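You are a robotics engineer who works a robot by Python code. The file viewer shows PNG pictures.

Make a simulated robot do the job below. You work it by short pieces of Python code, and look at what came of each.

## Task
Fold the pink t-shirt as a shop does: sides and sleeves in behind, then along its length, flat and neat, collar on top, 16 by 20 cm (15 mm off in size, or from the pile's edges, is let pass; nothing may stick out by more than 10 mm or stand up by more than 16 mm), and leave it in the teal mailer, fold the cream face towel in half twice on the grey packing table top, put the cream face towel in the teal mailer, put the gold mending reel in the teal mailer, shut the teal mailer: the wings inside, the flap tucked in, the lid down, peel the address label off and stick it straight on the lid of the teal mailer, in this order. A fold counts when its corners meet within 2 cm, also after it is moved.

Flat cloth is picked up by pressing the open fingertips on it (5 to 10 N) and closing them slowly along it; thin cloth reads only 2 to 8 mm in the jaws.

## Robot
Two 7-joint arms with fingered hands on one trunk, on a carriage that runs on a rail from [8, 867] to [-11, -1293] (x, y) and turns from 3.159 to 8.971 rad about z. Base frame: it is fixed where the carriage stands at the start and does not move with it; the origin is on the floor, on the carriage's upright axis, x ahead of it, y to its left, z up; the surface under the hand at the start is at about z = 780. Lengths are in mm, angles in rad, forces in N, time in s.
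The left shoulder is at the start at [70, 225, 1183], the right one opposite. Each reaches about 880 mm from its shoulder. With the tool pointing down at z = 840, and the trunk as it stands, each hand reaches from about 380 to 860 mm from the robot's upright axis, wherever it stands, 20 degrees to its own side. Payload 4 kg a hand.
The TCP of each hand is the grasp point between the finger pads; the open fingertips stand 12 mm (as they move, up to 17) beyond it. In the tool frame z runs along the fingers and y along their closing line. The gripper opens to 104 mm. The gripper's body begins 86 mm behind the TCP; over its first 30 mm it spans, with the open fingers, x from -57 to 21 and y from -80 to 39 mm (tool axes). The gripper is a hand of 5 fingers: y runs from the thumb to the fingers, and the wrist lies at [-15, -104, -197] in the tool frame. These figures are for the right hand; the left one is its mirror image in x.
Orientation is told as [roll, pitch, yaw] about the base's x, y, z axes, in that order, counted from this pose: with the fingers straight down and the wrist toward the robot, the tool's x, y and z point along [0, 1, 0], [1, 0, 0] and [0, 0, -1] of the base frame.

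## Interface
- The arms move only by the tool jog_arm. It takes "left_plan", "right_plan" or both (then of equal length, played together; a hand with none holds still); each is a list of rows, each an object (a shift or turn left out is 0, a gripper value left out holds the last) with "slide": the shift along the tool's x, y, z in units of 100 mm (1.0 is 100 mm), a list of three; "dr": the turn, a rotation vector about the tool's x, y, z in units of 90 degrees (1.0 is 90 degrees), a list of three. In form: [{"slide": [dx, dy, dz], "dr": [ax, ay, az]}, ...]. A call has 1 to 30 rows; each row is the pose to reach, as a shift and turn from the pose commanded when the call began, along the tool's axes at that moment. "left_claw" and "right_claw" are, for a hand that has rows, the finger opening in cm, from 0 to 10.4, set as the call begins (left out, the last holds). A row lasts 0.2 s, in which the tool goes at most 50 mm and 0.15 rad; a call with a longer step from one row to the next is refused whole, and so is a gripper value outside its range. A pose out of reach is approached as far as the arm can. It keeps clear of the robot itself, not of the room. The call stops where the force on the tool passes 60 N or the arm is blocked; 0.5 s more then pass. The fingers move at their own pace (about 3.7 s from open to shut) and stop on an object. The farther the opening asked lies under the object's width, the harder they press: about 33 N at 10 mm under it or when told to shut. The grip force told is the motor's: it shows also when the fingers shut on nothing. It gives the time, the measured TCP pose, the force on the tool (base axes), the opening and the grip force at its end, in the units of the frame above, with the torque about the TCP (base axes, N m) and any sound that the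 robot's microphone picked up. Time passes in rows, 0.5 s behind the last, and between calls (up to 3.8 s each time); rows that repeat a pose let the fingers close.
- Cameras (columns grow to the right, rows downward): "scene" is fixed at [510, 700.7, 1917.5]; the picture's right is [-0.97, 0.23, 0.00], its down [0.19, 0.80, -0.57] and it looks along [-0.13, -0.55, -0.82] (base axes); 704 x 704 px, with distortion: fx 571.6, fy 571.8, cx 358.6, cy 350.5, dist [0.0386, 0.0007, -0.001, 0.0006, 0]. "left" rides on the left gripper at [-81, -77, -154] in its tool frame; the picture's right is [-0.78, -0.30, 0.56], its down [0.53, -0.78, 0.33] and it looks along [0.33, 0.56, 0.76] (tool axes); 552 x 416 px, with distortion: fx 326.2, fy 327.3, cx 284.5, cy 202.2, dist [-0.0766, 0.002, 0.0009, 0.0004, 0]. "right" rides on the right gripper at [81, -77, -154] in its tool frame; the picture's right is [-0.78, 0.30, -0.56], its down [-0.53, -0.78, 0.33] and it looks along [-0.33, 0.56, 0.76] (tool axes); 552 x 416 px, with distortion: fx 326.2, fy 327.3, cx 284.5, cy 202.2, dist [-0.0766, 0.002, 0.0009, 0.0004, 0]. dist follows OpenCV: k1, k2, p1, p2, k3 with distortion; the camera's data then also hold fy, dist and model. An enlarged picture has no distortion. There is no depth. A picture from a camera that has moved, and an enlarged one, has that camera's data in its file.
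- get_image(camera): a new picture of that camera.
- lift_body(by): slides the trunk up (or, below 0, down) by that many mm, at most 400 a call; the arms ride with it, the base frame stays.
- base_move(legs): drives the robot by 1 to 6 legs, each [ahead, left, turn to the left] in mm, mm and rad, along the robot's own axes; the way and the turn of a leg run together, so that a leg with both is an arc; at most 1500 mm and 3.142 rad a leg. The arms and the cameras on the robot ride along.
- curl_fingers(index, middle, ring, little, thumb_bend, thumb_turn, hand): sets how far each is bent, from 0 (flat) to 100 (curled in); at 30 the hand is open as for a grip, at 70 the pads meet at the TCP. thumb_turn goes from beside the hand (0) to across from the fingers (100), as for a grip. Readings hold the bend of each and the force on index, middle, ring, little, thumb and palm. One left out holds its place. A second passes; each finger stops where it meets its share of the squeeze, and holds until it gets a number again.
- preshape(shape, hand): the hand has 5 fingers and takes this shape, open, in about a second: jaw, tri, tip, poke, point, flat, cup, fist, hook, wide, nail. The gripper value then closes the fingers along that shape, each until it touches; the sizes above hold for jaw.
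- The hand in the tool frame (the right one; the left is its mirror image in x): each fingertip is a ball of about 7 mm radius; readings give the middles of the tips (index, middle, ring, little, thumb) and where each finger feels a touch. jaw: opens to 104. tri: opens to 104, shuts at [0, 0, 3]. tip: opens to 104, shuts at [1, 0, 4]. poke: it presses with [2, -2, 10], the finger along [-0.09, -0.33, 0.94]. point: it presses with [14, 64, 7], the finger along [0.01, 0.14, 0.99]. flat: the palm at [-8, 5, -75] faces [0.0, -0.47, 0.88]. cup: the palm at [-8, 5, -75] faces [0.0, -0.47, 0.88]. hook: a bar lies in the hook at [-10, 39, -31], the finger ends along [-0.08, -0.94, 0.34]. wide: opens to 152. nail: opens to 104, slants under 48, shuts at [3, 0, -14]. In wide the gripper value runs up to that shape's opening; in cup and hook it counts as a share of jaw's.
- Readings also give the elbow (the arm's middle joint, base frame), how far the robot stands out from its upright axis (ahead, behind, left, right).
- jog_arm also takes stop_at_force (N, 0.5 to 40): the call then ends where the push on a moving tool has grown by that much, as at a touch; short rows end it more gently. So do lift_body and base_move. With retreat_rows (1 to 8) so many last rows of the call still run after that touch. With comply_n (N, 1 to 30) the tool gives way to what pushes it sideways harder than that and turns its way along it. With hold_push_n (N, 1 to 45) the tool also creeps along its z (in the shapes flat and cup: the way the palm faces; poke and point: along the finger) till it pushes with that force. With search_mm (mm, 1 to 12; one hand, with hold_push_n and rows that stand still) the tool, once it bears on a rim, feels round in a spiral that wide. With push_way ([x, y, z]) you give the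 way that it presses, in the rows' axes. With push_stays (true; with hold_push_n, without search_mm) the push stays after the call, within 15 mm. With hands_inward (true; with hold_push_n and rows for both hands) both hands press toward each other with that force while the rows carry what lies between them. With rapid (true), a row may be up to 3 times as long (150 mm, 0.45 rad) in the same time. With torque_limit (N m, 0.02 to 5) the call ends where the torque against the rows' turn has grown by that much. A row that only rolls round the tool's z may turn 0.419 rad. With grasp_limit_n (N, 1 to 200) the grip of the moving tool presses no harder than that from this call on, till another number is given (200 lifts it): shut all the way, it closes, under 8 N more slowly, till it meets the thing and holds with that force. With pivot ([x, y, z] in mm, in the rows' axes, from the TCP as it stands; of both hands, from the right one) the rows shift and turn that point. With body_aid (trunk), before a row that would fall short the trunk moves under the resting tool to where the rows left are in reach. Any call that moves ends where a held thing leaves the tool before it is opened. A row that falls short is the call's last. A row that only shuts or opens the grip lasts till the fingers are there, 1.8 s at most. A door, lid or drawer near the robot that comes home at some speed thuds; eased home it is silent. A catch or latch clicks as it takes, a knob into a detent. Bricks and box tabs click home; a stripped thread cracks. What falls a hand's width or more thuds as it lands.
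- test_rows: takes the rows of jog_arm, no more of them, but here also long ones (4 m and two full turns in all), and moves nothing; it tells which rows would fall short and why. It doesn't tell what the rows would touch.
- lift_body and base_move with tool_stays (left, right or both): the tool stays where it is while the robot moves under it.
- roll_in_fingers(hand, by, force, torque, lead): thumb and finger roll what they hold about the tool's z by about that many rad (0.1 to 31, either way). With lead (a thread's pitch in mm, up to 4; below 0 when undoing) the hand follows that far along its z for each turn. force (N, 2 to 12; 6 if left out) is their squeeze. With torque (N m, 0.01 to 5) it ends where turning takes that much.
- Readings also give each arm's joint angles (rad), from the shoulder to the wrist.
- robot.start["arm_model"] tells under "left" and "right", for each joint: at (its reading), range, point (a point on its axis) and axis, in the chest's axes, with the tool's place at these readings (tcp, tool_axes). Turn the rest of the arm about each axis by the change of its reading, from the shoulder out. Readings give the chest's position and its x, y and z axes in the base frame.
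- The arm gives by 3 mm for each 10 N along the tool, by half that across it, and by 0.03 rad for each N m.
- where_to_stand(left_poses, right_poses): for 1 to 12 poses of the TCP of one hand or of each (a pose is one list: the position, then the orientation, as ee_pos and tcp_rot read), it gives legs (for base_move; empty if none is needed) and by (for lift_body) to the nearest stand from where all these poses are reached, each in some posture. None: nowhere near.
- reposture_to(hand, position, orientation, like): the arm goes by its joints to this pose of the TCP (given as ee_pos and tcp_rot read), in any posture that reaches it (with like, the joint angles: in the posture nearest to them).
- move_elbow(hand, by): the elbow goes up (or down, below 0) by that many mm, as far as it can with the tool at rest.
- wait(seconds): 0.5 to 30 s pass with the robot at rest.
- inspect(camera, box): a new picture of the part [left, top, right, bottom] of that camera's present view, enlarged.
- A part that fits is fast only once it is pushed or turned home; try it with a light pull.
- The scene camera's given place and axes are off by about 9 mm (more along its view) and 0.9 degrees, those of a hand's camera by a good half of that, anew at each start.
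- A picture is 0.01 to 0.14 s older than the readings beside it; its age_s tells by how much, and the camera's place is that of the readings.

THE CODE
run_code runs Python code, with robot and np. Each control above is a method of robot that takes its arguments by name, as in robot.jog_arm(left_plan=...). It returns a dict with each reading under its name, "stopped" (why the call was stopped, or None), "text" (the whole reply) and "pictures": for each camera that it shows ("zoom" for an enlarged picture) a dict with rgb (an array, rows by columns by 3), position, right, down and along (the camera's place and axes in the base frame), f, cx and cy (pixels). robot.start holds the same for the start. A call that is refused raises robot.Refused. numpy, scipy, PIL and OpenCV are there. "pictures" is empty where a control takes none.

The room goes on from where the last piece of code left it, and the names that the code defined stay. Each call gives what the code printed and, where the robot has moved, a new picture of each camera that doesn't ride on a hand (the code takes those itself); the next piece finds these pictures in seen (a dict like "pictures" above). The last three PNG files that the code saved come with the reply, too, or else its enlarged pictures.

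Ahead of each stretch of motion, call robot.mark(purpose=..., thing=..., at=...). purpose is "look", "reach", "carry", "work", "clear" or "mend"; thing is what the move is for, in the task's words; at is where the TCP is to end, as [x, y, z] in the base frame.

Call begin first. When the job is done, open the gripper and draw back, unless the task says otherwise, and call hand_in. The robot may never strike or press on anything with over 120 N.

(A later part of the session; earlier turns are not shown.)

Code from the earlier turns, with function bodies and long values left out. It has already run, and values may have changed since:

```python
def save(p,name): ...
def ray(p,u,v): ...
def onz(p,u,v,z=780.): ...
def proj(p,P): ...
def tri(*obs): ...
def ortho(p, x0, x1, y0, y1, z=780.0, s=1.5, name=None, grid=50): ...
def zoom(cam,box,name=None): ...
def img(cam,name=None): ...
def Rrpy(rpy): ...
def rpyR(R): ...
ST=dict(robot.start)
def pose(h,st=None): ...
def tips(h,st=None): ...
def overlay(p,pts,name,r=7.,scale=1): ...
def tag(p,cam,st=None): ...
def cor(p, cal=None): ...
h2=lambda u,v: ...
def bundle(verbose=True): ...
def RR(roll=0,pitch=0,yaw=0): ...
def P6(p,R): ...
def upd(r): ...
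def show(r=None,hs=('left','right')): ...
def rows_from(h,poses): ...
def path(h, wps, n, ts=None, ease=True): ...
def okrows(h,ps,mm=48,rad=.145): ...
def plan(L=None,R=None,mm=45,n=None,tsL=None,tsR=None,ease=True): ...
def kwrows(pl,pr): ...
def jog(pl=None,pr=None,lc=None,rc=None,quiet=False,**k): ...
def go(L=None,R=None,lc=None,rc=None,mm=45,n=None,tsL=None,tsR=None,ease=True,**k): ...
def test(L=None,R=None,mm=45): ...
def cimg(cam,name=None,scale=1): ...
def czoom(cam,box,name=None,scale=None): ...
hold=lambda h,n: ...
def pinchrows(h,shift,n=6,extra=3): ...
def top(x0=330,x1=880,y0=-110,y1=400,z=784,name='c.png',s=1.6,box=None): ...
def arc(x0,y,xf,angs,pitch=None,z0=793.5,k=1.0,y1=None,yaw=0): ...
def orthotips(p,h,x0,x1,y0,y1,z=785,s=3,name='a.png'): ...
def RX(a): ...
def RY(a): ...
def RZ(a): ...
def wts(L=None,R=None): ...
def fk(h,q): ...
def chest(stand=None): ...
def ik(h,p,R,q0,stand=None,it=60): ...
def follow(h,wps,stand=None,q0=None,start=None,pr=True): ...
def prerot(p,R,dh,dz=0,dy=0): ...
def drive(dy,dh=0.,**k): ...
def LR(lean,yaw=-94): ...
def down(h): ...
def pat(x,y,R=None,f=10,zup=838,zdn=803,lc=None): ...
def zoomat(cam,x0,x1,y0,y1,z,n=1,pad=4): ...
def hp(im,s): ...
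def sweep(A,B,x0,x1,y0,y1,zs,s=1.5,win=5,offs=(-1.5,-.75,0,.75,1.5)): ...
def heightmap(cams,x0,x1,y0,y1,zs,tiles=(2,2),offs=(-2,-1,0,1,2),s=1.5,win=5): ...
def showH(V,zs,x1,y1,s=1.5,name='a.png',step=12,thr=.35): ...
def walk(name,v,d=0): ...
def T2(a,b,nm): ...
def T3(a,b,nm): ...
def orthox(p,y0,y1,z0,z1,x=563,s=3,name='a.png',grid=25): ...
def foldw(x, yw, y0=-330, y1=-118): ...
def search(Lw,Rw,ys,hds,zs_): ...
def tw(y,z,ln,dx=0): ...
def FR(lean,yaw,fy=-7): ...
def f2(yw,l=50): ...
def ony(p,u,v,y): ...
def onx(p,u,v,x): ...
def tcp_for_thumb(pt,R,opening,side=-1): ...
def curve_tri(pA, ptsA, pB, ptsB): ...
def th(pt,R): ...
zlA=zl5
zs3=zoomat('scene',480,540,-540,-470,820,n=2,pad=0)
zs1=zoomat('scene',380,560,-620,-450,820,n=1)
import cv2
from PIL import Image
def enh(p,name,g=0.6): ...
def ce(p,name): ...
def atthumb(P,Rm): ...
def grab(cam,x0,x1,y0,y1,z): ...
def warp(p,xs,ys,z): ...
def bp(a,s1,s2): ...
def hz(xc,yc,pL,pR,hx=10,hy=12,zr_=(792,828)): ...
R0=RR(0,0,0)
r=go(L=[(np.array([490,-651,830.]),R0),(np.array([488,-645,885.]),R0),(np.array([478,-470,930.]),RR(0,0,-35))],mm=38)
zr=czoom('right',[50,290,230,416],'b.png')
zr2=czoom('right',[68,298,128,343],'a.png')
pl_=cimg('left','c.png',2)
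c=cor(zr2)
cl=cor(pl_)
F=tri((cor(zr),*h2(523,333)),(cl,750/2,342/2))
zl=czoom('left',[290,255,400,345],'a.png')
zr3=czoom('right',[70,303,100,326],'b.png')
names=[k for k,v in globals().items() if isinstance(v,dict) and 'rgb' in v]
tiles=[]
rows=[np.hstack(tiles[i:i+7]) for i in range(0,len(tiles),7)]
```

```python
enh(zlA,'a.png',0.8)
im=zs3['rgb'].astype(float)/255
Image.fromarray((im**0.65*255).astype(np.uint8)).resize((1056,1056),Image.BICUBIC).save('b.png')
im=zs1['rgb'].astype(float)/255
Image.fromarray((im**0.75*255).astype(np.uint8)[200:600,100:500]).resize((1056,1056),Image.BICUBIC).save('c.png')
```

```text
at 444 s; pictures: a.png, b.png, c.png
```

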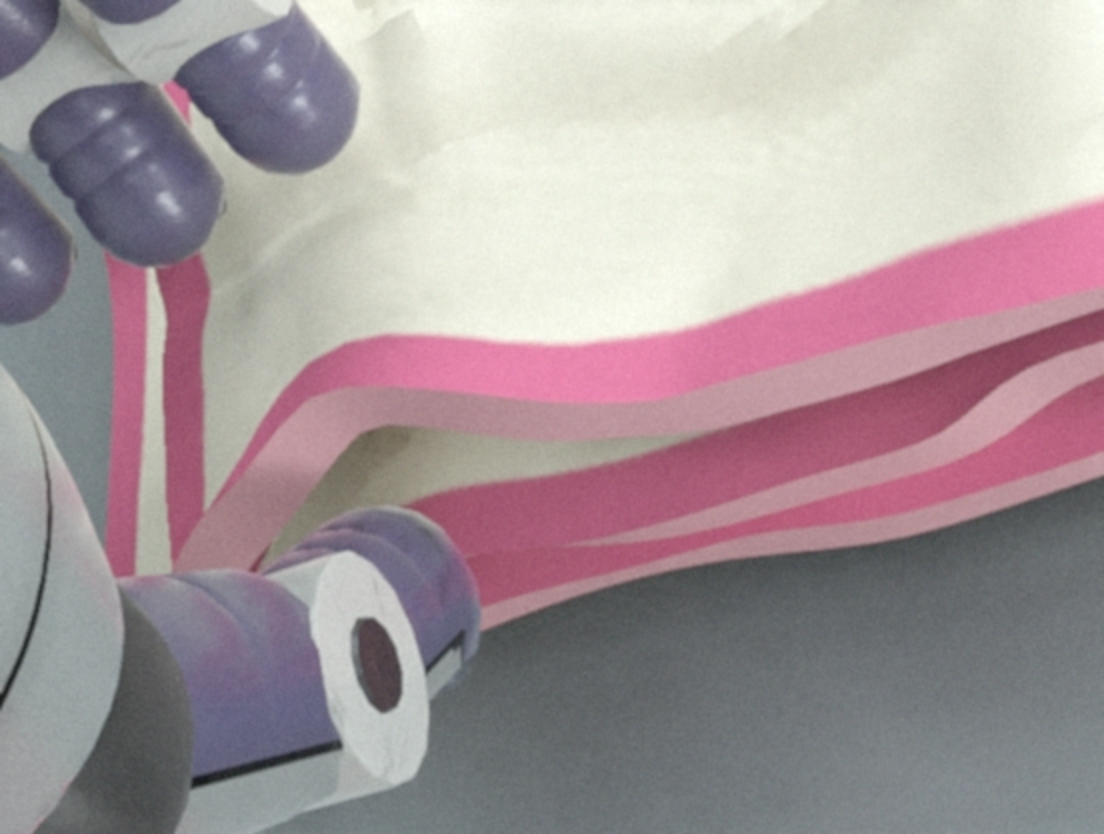

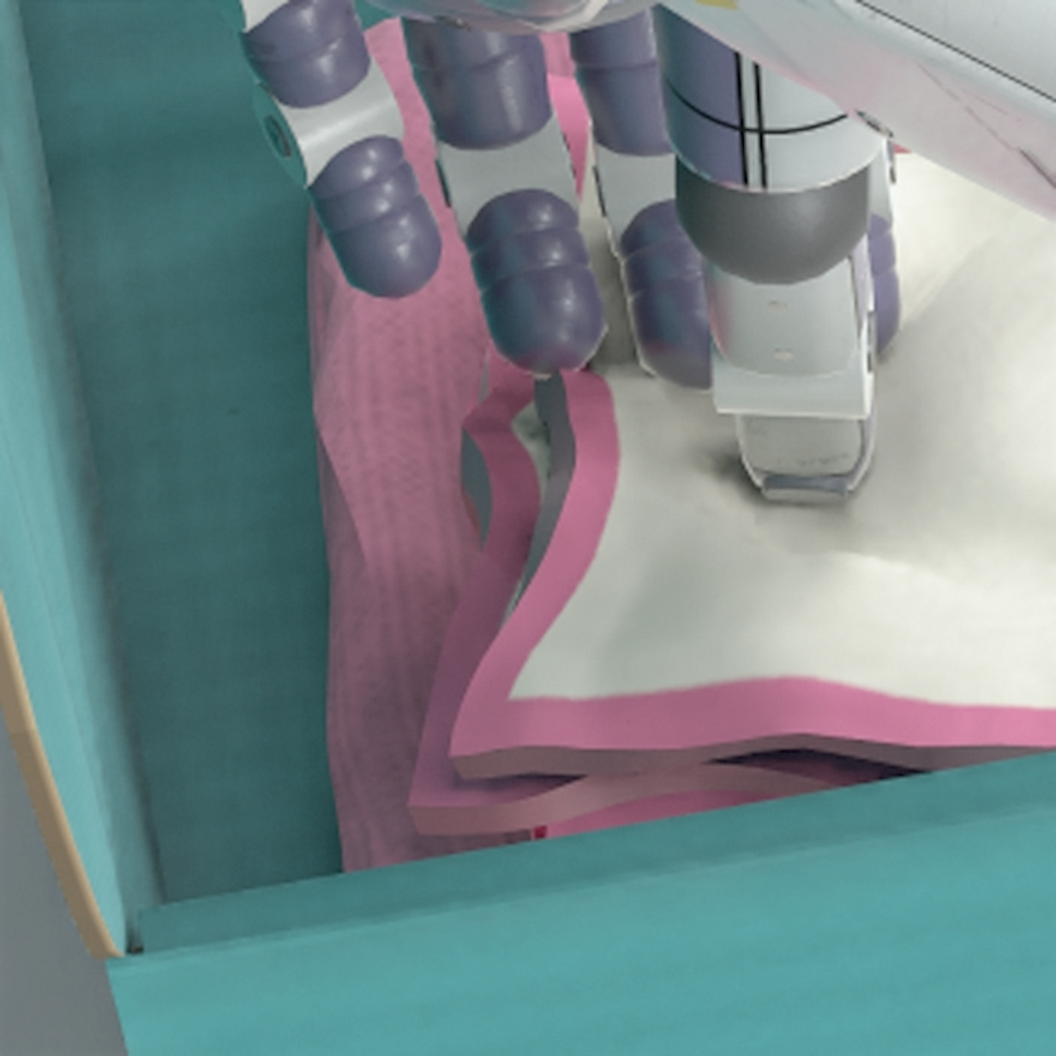

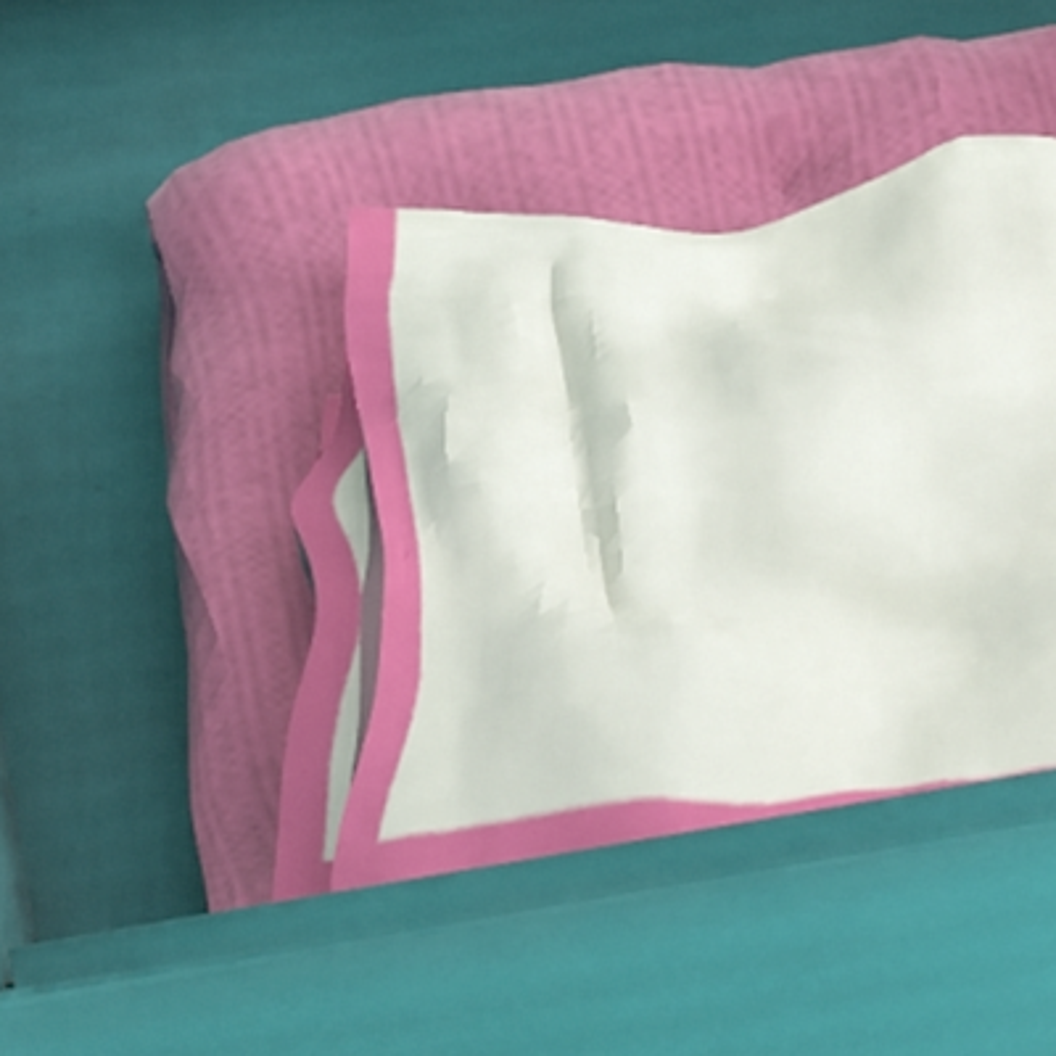

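```python
k=704/1056
for nm,uv,z in [('A',(450,755),824),('B',(410,805),815),('C',(538,828),810),('C',(538,828),806)]:
    print(nm,onz(zs3,uv[0]*k,uv[1]*k,z))
```

```text
A [ 524.5 -472.1  824. ]
B [ 530.1 -475.   815. ]
C [ 516.7 -473.2  810. ]
C [ 516.7 -477.4  806. ]
at 444 s; pictures: none, as the robot has not moved
```

```python
pr_=cimg('right','a.png',2)
zs_=zoomat('scene',500,620,-760,-340,1000,1,30)
Image.fromarray(zs_['rgb']).resize((1056,1056),Image.BICUBIC).save('b.png')
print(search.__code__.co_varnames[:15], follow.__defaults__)
MIR=np.diag([1,-1,1.])
YC=-550.
def mir(w):
    p,Rm=w; q=p.copy(); q[1]=2*YC-p[1]
    return (q, MIR@Rm@np.diag([-1,1,1.]))
XH,ZH,YL=563.,860.,-419.5
def wingpt(th,ph,s,d,off=0):
    th,ph=np.radians(th),np.radians(ph)
    S=np.array([-np.cos(th),0,np.sin(th)]); N=np.array([-np.sin(th),0,-np.cos(th)]); Y=np.array([0,1.,0])
    D=np.cos(ph)*Y+np.sin(ph)*N; O=np.sin(ph)*Y-np.cos(ph)*N
    return np.array([XH,YL,ZH])+s*S+d*D+off*O
for lam in [40,55]:
  for cz in [1340,1400,1440]:
    W=[(wingpt(90,0,135,50),LR(-lam,0)),(wingpt(90,35,135,50),RZ(25)@LR(-lam,0)),(wingpt(90,70,135,50),RZ(50)@LR(-lam,0)),(wingpt(90,100,135,50),RZ(30)@LR(-lam,0)),(wingpt(60,98,135,50),RZ(10)@LR(-lam,0)),(wingpt(35,92,135,50),RZ(0)@LR(-lam,0))]
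    print('lam',lam,'cz',cz)
    _=follow('left',W,stand=(-550,0,cz))
```

```text
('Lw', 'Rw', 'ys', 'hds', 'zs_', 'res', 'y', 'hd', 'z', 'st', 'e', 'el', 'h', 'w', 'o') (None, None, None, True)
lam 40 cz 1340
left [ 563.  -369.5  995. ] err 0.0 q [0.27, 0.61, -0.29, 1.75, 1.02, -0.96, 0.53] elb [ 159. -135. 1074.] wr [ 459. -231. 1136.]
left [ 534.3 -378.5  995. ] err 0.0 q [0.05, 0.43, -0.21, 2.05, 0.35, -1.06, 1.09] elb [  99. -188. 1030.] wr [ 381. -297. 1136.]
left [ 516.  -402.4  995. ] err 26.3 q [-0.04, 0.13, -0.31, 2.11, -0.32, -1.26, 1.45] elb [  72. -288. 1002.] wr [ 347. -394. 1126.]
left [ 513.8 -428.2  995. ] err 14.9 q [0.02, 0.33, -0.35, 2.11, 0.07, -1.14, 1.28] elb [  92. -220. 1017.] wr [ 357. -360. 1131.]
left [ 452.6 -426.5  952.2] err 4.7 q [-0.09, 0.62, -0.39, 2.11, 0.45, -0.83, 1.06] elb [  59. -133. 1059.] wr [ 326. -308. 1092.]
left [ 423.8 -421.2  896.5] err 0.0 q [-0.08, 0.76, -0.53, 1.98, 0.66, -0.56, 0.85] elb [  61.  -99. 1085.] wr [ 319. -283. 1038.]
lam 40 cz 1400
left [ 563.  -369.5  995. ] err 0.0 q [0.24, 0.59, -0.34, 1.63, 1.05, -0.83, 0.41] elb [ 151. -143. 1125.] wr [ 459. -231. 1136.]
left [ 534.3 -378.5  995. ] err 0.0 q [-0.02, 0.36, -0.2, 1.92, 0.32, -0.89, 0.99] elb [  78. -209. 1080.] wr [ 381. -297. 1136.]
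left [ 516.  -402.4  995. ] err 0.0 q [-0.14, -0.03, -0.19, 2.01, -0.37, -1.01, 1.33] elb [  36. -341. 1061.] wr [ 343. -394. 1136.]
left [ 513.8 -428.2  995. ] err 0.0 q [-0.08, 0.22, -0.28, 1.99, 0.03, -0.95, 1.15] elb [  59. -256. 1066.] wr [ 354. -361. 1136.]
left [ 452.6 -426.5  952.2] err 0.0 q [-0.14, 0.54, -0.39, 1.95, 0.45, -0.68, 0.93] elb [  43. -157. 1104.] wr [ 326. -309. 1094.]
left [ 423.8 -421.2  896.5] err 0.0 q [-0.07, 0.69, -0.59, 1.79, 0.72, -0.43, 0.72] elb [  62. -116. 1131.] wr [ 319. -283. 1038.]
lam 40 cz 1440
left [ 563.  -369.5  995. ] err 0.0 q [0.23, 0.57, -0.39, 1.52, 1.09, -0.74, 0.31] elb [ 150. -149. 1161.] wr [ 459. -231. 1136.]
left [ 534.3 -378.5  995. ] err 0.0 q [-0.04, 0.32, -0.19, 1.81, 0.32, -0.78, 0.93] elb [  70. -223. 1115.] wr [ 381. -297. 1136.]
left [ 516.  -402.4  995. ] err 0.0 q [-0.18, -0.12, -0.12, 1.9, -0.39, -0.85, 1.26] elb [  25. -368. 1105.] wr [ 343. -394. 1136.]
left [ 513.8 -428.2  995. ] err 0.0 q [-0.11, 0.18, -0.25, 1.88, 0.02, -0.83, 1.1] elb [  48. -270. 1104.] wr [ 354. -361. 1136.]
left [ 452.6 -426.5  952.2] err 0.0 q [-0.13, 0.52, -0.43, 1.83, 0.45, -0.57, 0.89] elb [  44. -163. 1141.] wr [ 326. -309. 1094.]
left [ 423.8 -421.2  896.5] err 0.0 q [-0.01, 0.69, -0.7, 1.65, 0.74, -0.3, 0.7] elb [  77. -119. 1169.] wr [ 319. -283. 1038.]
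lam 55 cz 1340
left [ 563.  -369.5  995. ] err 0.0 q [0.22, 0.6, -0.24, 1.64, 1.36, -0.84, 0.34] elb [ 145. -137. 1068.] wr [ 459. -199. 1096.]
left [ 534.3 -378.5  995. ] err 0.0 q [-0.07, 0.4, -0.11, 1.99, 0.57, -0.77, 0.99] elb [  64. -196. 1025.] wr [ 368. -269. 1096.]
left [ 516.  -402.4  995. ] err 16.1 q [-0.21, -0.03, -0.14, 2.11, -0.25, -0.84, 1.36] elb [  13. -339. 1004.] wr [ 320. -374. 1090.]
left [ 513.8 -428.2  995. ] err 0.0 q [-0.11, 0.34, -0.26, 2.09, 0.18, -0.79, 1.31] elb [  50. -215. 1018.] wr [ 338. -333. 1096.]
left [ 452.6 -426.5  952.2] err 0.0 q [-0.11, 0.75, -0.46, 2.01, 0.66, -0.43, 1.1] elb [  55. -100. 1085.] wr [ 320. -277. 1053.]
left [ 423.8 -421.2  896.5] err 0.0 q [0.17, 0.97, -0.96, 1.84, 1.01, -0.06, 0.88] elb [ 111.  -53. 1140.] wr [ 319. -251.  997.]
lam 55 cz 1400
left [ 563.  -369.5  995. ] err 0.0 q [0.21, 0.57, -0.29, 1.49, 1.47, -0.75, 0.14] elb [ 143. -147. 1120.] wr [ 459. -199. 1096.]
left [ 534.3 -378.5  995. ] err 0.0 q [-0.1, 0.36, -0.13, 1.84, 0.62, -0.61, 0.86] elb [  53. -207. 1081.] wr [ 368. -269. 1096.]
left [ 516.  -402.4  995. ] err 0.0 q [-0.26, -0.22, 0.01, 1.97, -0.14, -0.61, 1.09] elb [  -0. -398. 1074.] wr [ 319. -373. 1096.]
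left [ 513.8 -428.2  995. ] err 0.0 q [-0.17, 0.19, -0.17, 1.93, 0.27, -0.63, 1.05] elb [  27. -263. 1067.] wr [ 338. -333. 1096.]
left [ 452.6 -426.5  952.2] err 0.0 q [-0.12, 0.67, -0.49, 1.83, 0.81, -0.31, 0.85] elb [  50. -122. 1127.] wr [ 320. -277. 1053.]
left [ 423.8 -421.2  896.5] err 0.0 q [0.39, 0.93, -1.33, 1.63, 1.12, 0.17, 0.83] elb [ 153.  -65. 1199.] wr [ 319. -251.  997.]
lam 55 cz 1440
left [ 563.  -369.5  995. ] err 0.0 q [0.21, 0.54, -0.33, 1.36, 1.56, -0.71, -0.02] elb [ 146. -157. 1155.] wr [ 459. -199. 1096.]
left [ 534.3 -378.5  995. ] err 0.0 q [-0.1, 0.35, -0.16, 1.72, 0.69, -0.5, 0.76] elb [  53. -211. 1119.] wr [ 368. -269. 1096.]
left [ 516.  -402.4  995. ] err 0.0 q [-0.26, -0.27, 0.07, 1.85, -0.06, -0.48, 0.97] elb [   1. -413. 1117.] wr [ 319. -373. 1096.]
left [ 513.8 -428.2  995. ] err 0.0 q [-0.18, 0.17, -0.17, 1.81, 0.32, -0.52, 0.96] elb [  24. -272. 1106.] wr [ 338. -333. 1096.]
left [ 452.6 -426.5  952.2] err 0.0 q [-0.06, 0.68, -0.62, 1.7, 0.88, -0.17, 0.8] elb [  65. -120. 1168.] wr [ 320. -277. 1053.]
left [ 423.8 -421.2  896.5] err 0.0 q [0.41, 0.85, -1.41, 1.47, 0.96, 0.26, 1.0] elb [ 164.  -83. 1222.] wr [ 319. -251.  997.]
at 444 s; pictures: a.png, b.png
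```

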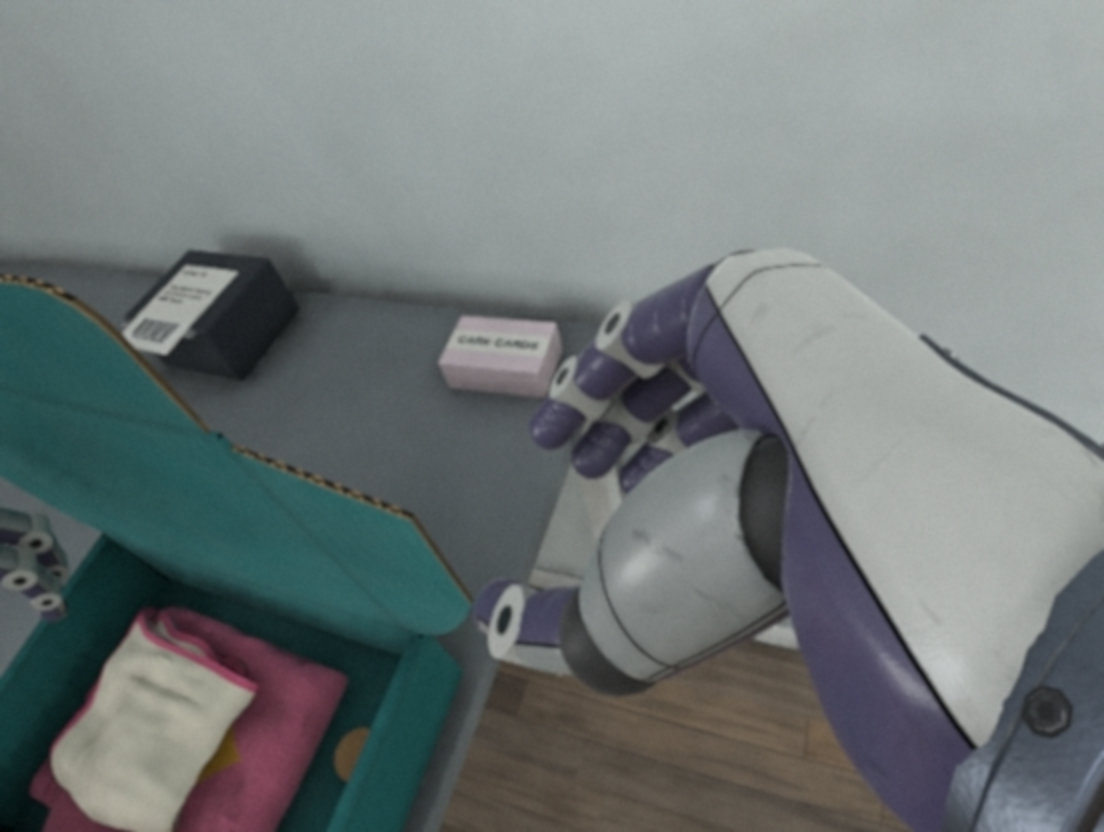

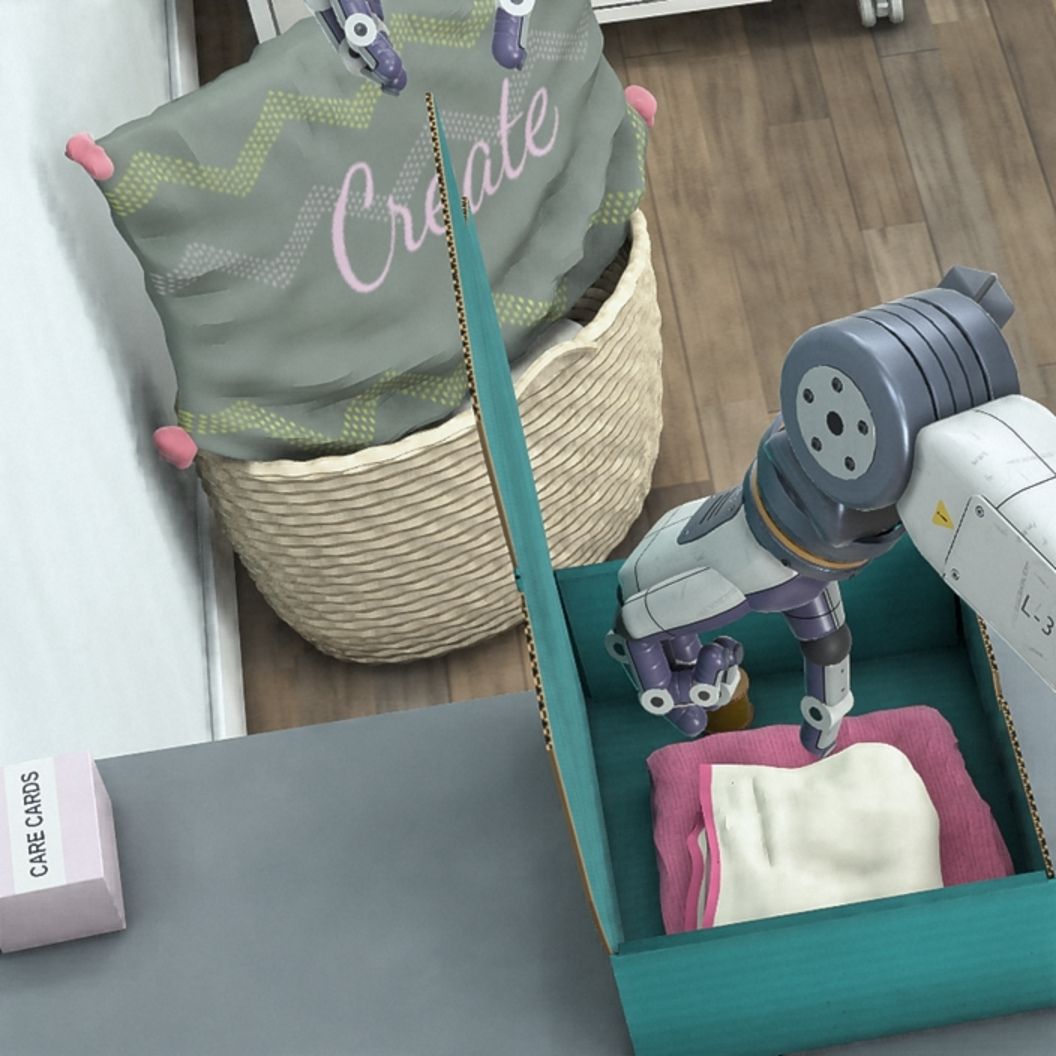

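```python
k=704/1056; cr=cor(pr_)
print('R wing tip',tri((zs_,465*k,199*k),(cr,413/2,515/2)))
print('L wing tip',ony(zs_,549*k,748*k,-352))
print('L wing root',ony(zs_,522*k,592*k,-419))
print('L hinge',onz(zs_,616*k,953*k,860),'R hinge',onz(cr,418/2,636/2,860),tri((zs_,556*k,571*k),(cr,418/2,636/2)))
print('R wing root',onx(cr,235/2,447/2,561))
print('flap top R',ony(zs_,429*k,94*k,-640))
zr=czoom('right',[90,195,250,325],'a.png')
zs2=zoomat('scene',345,600,-440,-400,850,1,10); Image.fromarray(zs2['rgb']).resize((1056,1056),Image.BICUBIC).save('b.png')
```

```text
R wing tip (array([ 560.8, -744.7, 1027.2]), [0.7, 0.7])
L wing tip [ 563.4 -352.  1031. ]
L wing root [ 562.1 -419.  1055. ]
L hinge [ 560.9 -412.2  860. ] R hinge [ 558.  -684.7  860. ] (array([ 557.6, -685.2,  861.1]), [0.1, 0.1])
R wing root [ 561.  -678.3 1052.6]
flap top R [ 560.2 -640.  1139.3]
at 444 s; pictures: a.png, b.png
```

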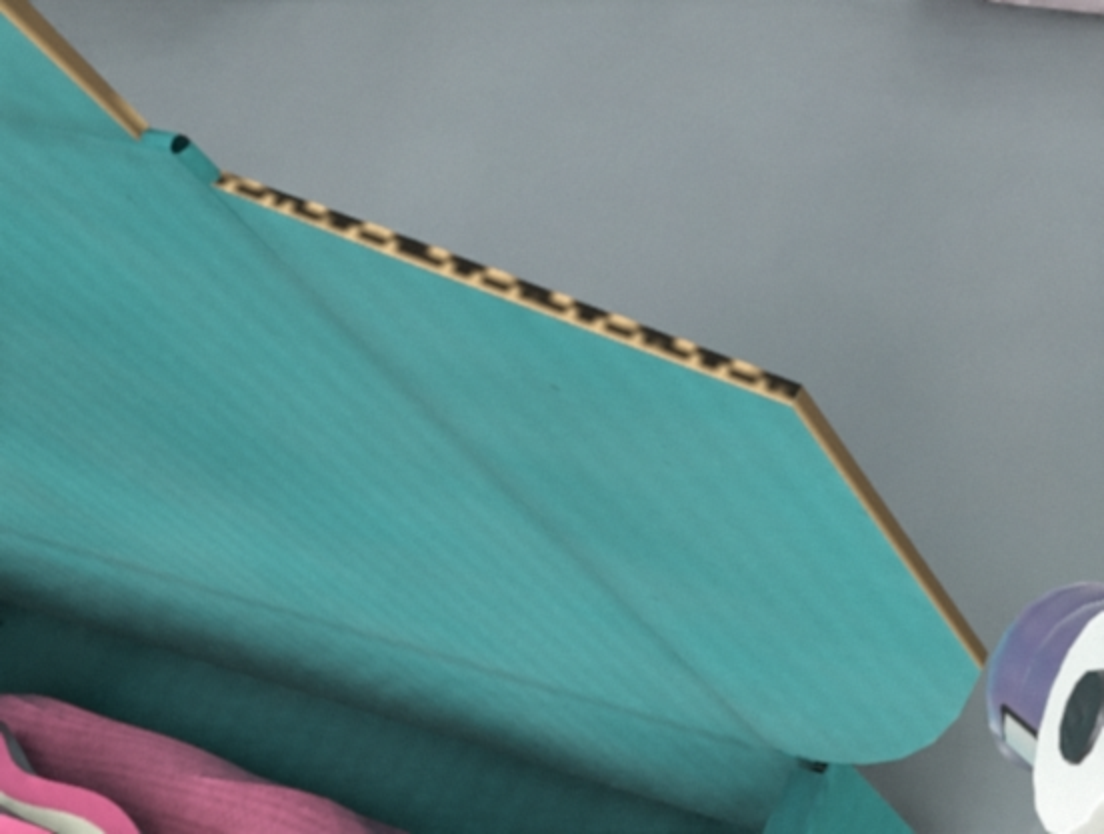

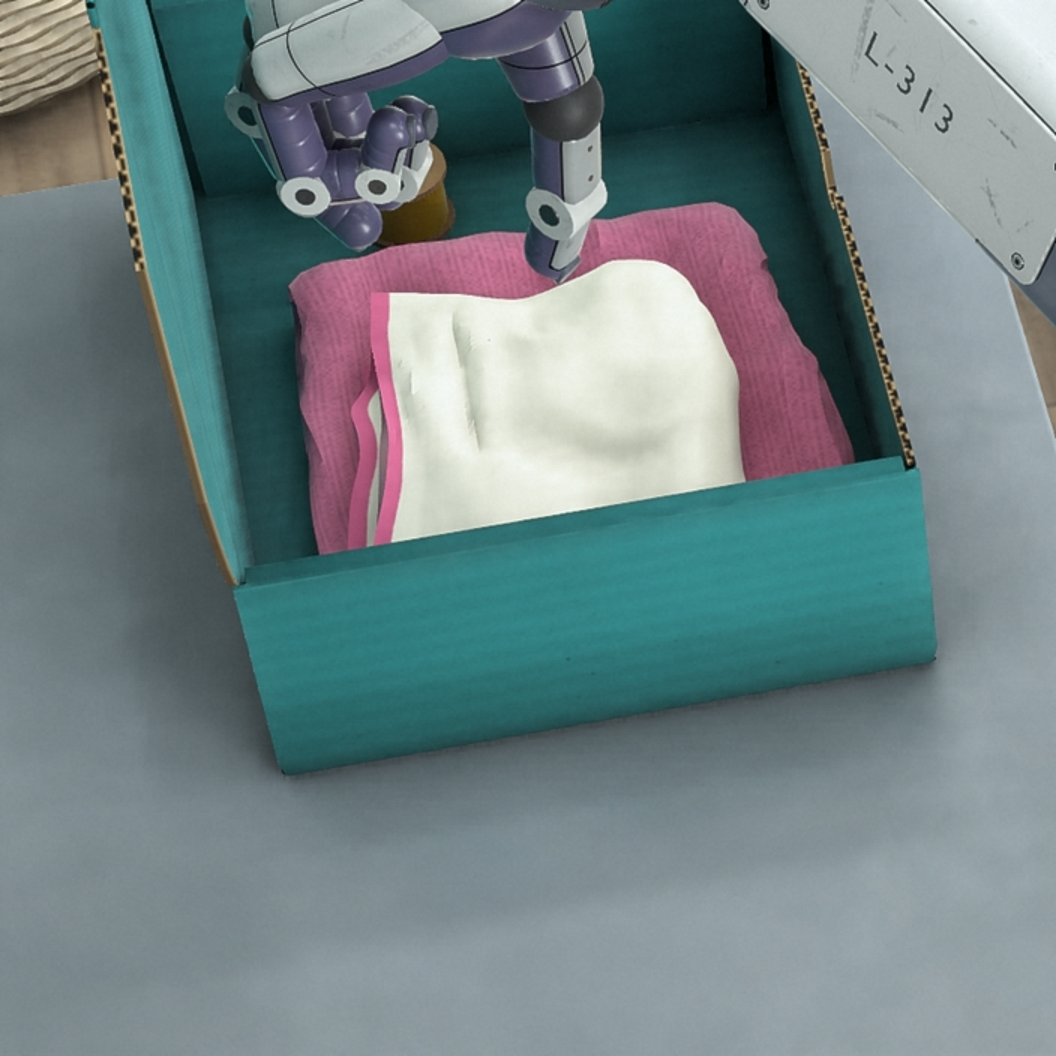

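```python
robot.mark(purpose='reach',thing='teal mailer wings',at=[563,-369.5,995])
r=robot.lift_body(by=105,tool_stays='right'); upd(r); show(r,['left','right'])
r=drive(-12.5,0.152,tool_stays='right')
print(ST['robot x, y, heading'],ST['chest position'])
print(pose('left')[0],pose('right')[0])
```

```text
left [ 477.8 -470.1 1035.3] [  0.1   0.4 -34.9] F [-0.2, -0.1, -0.2] open 44.3 grip 0.0 ff [0.0, 0.0, 0.1, 0.0, 0.0, 0.1] elbow [229.0, -142.0, 1150.0]
right [ 554.9 -805.  1064.6] [45.1 -0.1  0. ] F [-0.8, 0.2, 0.8] open 39.6 grip 0.1 ff [0.0, 0.0, 0.1, 0.1, 0.0, 0.1] elbow [146.0, -1043.0, 1241.0]
left [ 464.1 -411.8 1035.4] [  0.1   0.4 -26.3] F [-0.1, -0.2, -0.1] open 44.3 grip 0.0 ff [0.0, 0.0, 0.0, 0.0, 0.0, 0.1] elbow [169.0, -125.0, 1150.0]
right [ 554.6 -806.9 1064.8] [45.1 -0.1  0.2] F [-0.7, 0.2, 0.8] open 39.6 grip 0.2 ff [0.0, 0.1, 0.0, 0.0, 0.1, 0.0] elbow [160.0, -1070.0, 1270.0]
[-4.8, -548.8, 1406.7] [-4.3, -551.7, -0.003]
[-4.3, -551.7, -0.003] [-4.8, -548.8, 1406.7]
[ 464.1 -411.8 1035.4] [ 554.6 -806.9 1064.8]
at 449 s; pictures: scene
```

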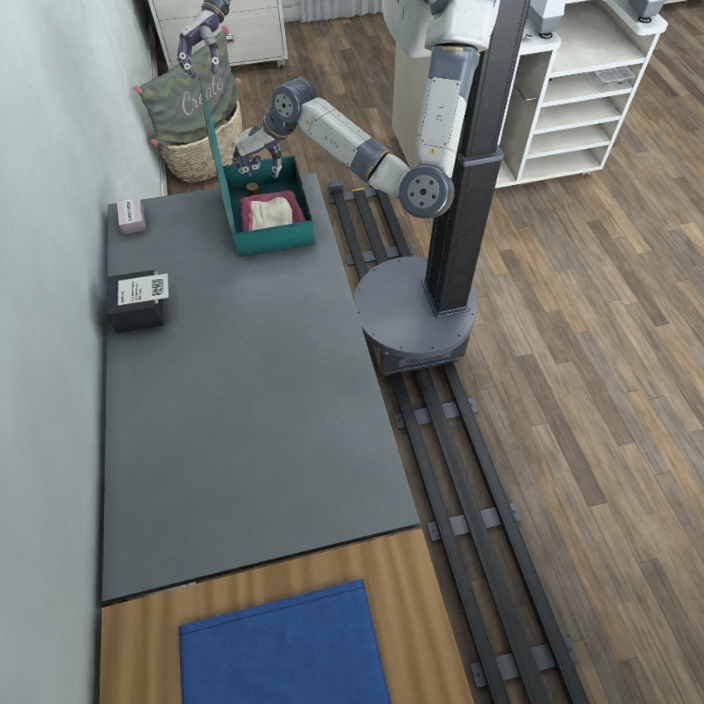

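```python
YC=-549.; YL=-419.5; XH=561.7
def mir(w):
    p,Rm=w; q=p.copy(); q[1]=2*YC-p[1]
    return (q, MIR@Rm@np.diag([-1,1,1.]))
BY=-0.4; BC=np.array([561.7,YC,860.]); BS=np.zeros(3)
def boxw(w):
    p,Rm=w; return (RZ(BY)@(p-BC)+BC+BS, RZ(BY)@Rm)
def both(W): return [boxw(w) for w in W],[boxw(mir(w)) for w in W]
LAM=45
R_0=LR(-LAM,0)
g0=wingpt(90,0,135,48)-R_0@np.array([0,0,3.])
pre=g0-R_0@np.array([0,0,50.])
Lp,Rp_=both([(pre,R_0)])
print(Lp,Rp_)
r=robot.preshape(shape='jaw',hand='left'); upd(r)
WL=[(np.array([485,-318,1048.]),RX(-25)@RR(0,0,-12)),(np.array([548,-310,1050.]),R_0),Lp[0]]
t=test(WL,Rp_)
r=go(L=WL,R=Rp_,lc=26,rc=26,mm=30)
pl_=cimg('left','a.png',2); pr_=cimg('right','b.png',2)
print(tips('left'),tips('right'))
```

```text
[(array([ 563.2, -334. , 1032.5]), array([[ 0. ,  1. , -0. ],
       [ 0.7, -0. , -0.7],
       [-0.7,  0. , -0.7]]))] [(array([ 560.2, -764. , 1032.5]), array([[ 0. ,  1. ,  0. ],
       [ 0.7, -0. ,  0.7],
       [ 0.7,  0. , -0.7]]))]
9 every row is in reach
left fingertips at the last pose, as now bent (base frame): [[618.0, -342.0, 1034.0], [622.0, -330.0, 1022.0], [620.0, -315.0, 1012.0], [617.0, -291.0, 1015.0], [504.0, -334.0, 1032.0]]
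right fingertips at the last pose, as now bent (base frame): [[587.0, -757.0, 1034.0], [587.0, -769.0, 1022.0], [587.0, -784.0, 1013.0], [590.0, -803.0, 1011.0], [531.0, -762.0, 1030.0]]
left [ 562.7 -334.2 1032.1] [-44.8   0.1  -0.4] F [-0.8, -0.6, -0.5] open 26.0 grip 0.1 ff [0.0, 0.1, 0.0, 0.0, 0.0, 0.0] elbow [148.0, -109.0, 1156.0]
right [ 559.8 -763.3 1032.7] [45.  -0.2 -0.2] F [-0.8, 0.2, 0.9] open 25.4 grip 0.1 ff [0.0, 0.0, 0.1, 0.0, 0.1, 0.1] elbow [178.0, -1051.0, 1245.0]
[[ 583.3 -341.4 1033.4]
 [ 583.2 -328.9 1022.3]
 [ 583.5 -315.6 1012.2]
 [ 585.4 -296.5 1009.6]
 [ 541.5 -336.1 1030.8]] [[ 580.  -756.5 1034.2]
 [ 580.1 -768.5 1022. ]
 [ 580.3 -783.7 1012.8]
 [ 583.2 -802.  1011.6]
 [ 539.6 -761.  1031.1]]
at 452 s; pictures: scene, a.png, b.png
```

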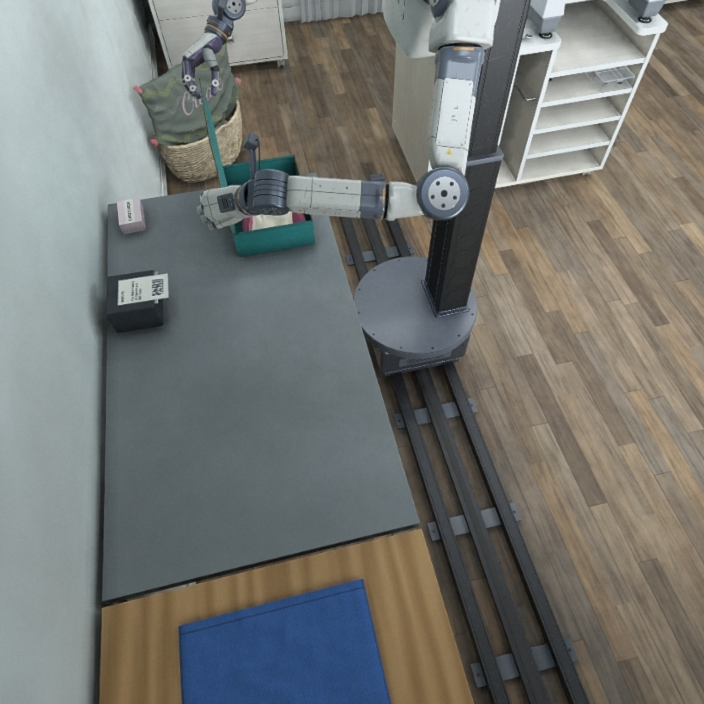

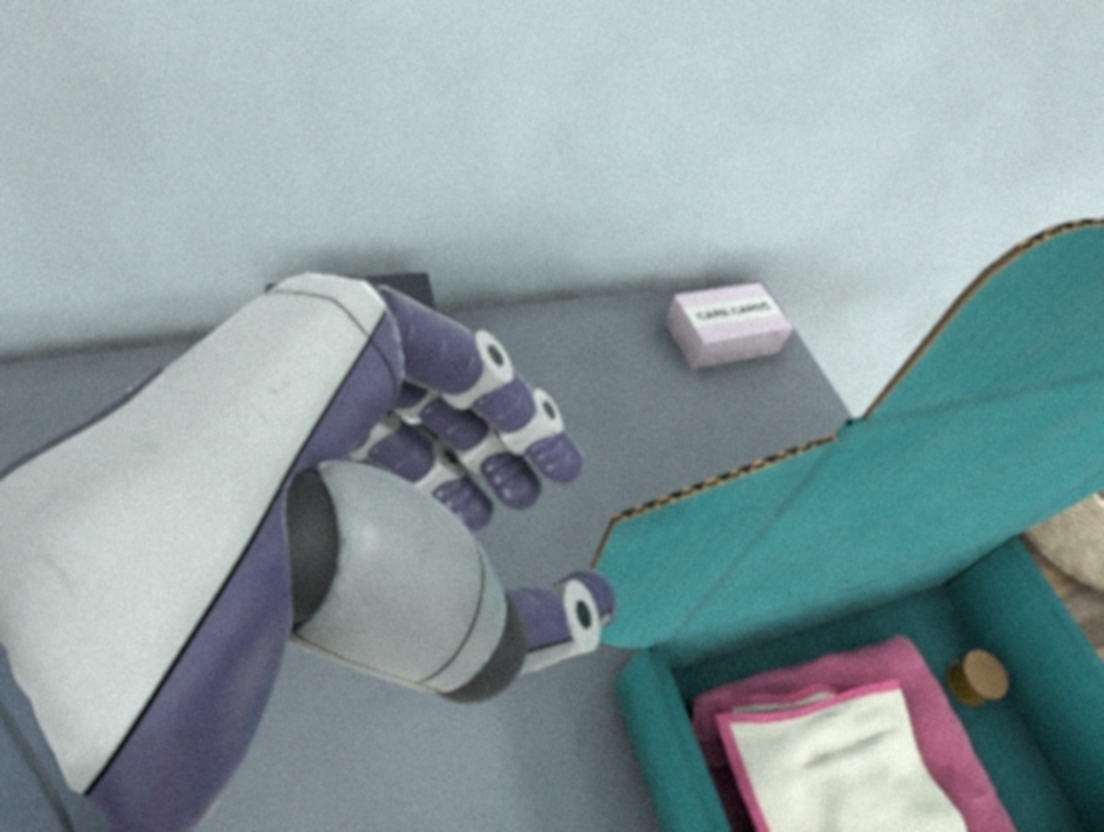

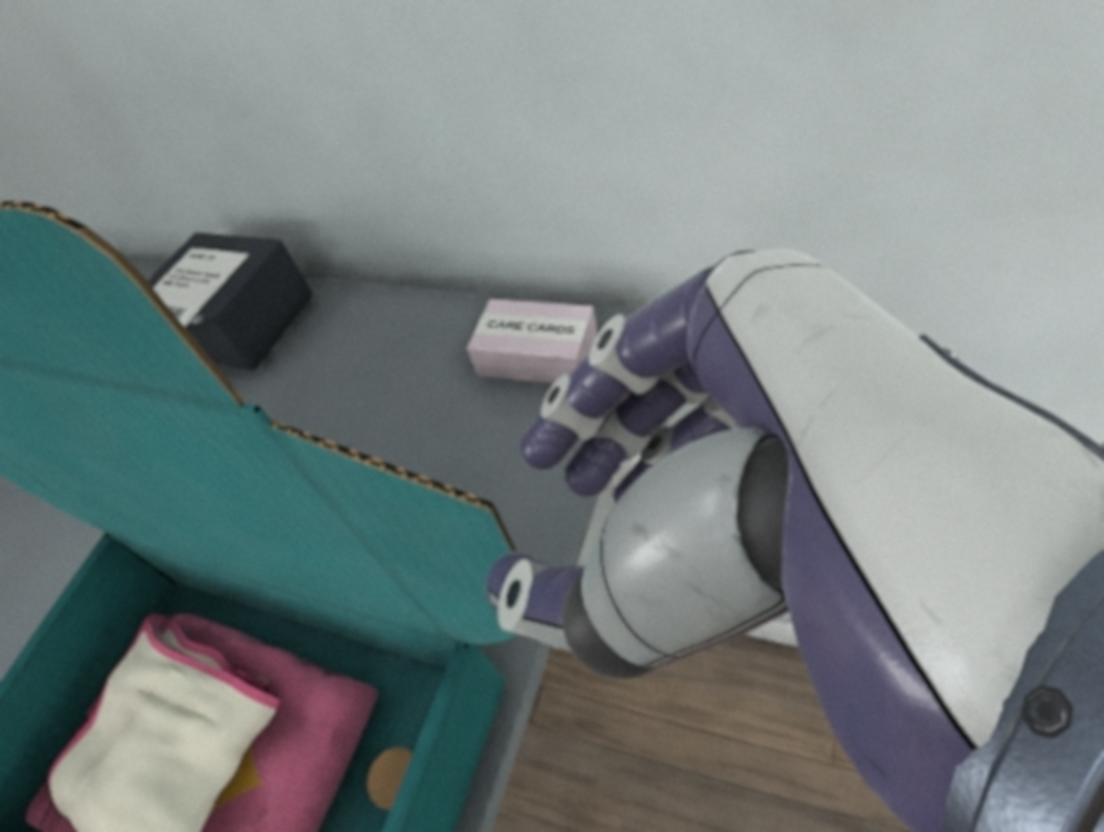

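```python
print(onz(cor(pl_),613/2,520/2,1027.5),onz(cor(pr_),490/2,505/2,1027.5))
Lg,Rg=both([(g0,R_0)])
r=go(L=Lg,R=Rg,lc=14,rc=14,mm=14)
z2=[{"slide":[0,0,0],"dr":[0,0,0]}]
r=robot.jog_arm(left_plan=z2*2,right_plan=z2*2,left_claw=0,right_claw=0,grasp_limit_n=7); upd(r); show(r,['left','right'])
print(tips('left'),tips('right'))
pl_=cimg('left','a.png',2); pr_=cimg('right','b.png',2)
```

```text
[ 562.9 -352.3 1027.5] [ 561.3 -744.3 1027.5]
left [ 563.6 -369.8  998.1] [-45.4  -0.1  -0.4] F [-0.6, -0.9, -0.6] open 14.0 grip 0.1 ff [0.0, 0.0, 0.1, 0.0, 0.0, 0.0] elbow [151.0, -133.0, 1138.0]
right [ 561.3 -729.1  997.1] [45.1  0.3 -0.7] F [-0.8, 0.1, 0.9] open 14.8 grip 0.1 ff [0.0, 0.1, 0.1, 0.0, 0.1, 0.0] elbow [189.0, -1030.0, 1220.0]
left [ 563.3 -369.6  997.6] [-45.3  -0.2  -0.5] F [-0.3, -1.6, 0.2] open 0.6 grip 7.1 ff [3.3, 1.1, 2.6, 0.0, 6.5, 0.0] elbow [151.0, -133.0, 1137.0]
right [ 560.7 -729.4  996.6] [45.1  0.2 -0.7] F [-0.4, 0.1, 0.8] open 0.0 grip 6.9 ff [3.1, 1.7, 2.8, 0.1, 6.7, 0.0] elbow [189.0, -1030.0, 1220.0]
[[ 569.2 -377.2  999.4]
 [ 569.3 -364.9  987.3]
 [ 567.5 -350.5  977. ]
 [ 565.9 -330.4  975.9]
 [ 555.2 -372.3  996.5]] [[ 567.2 -723.3  997.8]
 [ 566.9 -734.9  986. ]
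 [ 563.8 -749.3  977.3]
 [ 562.3 -767.9  973.8]
 [ 552.8 -727.2  994.2]]
at 455 s; pictures: scene, a.png, b.png
```

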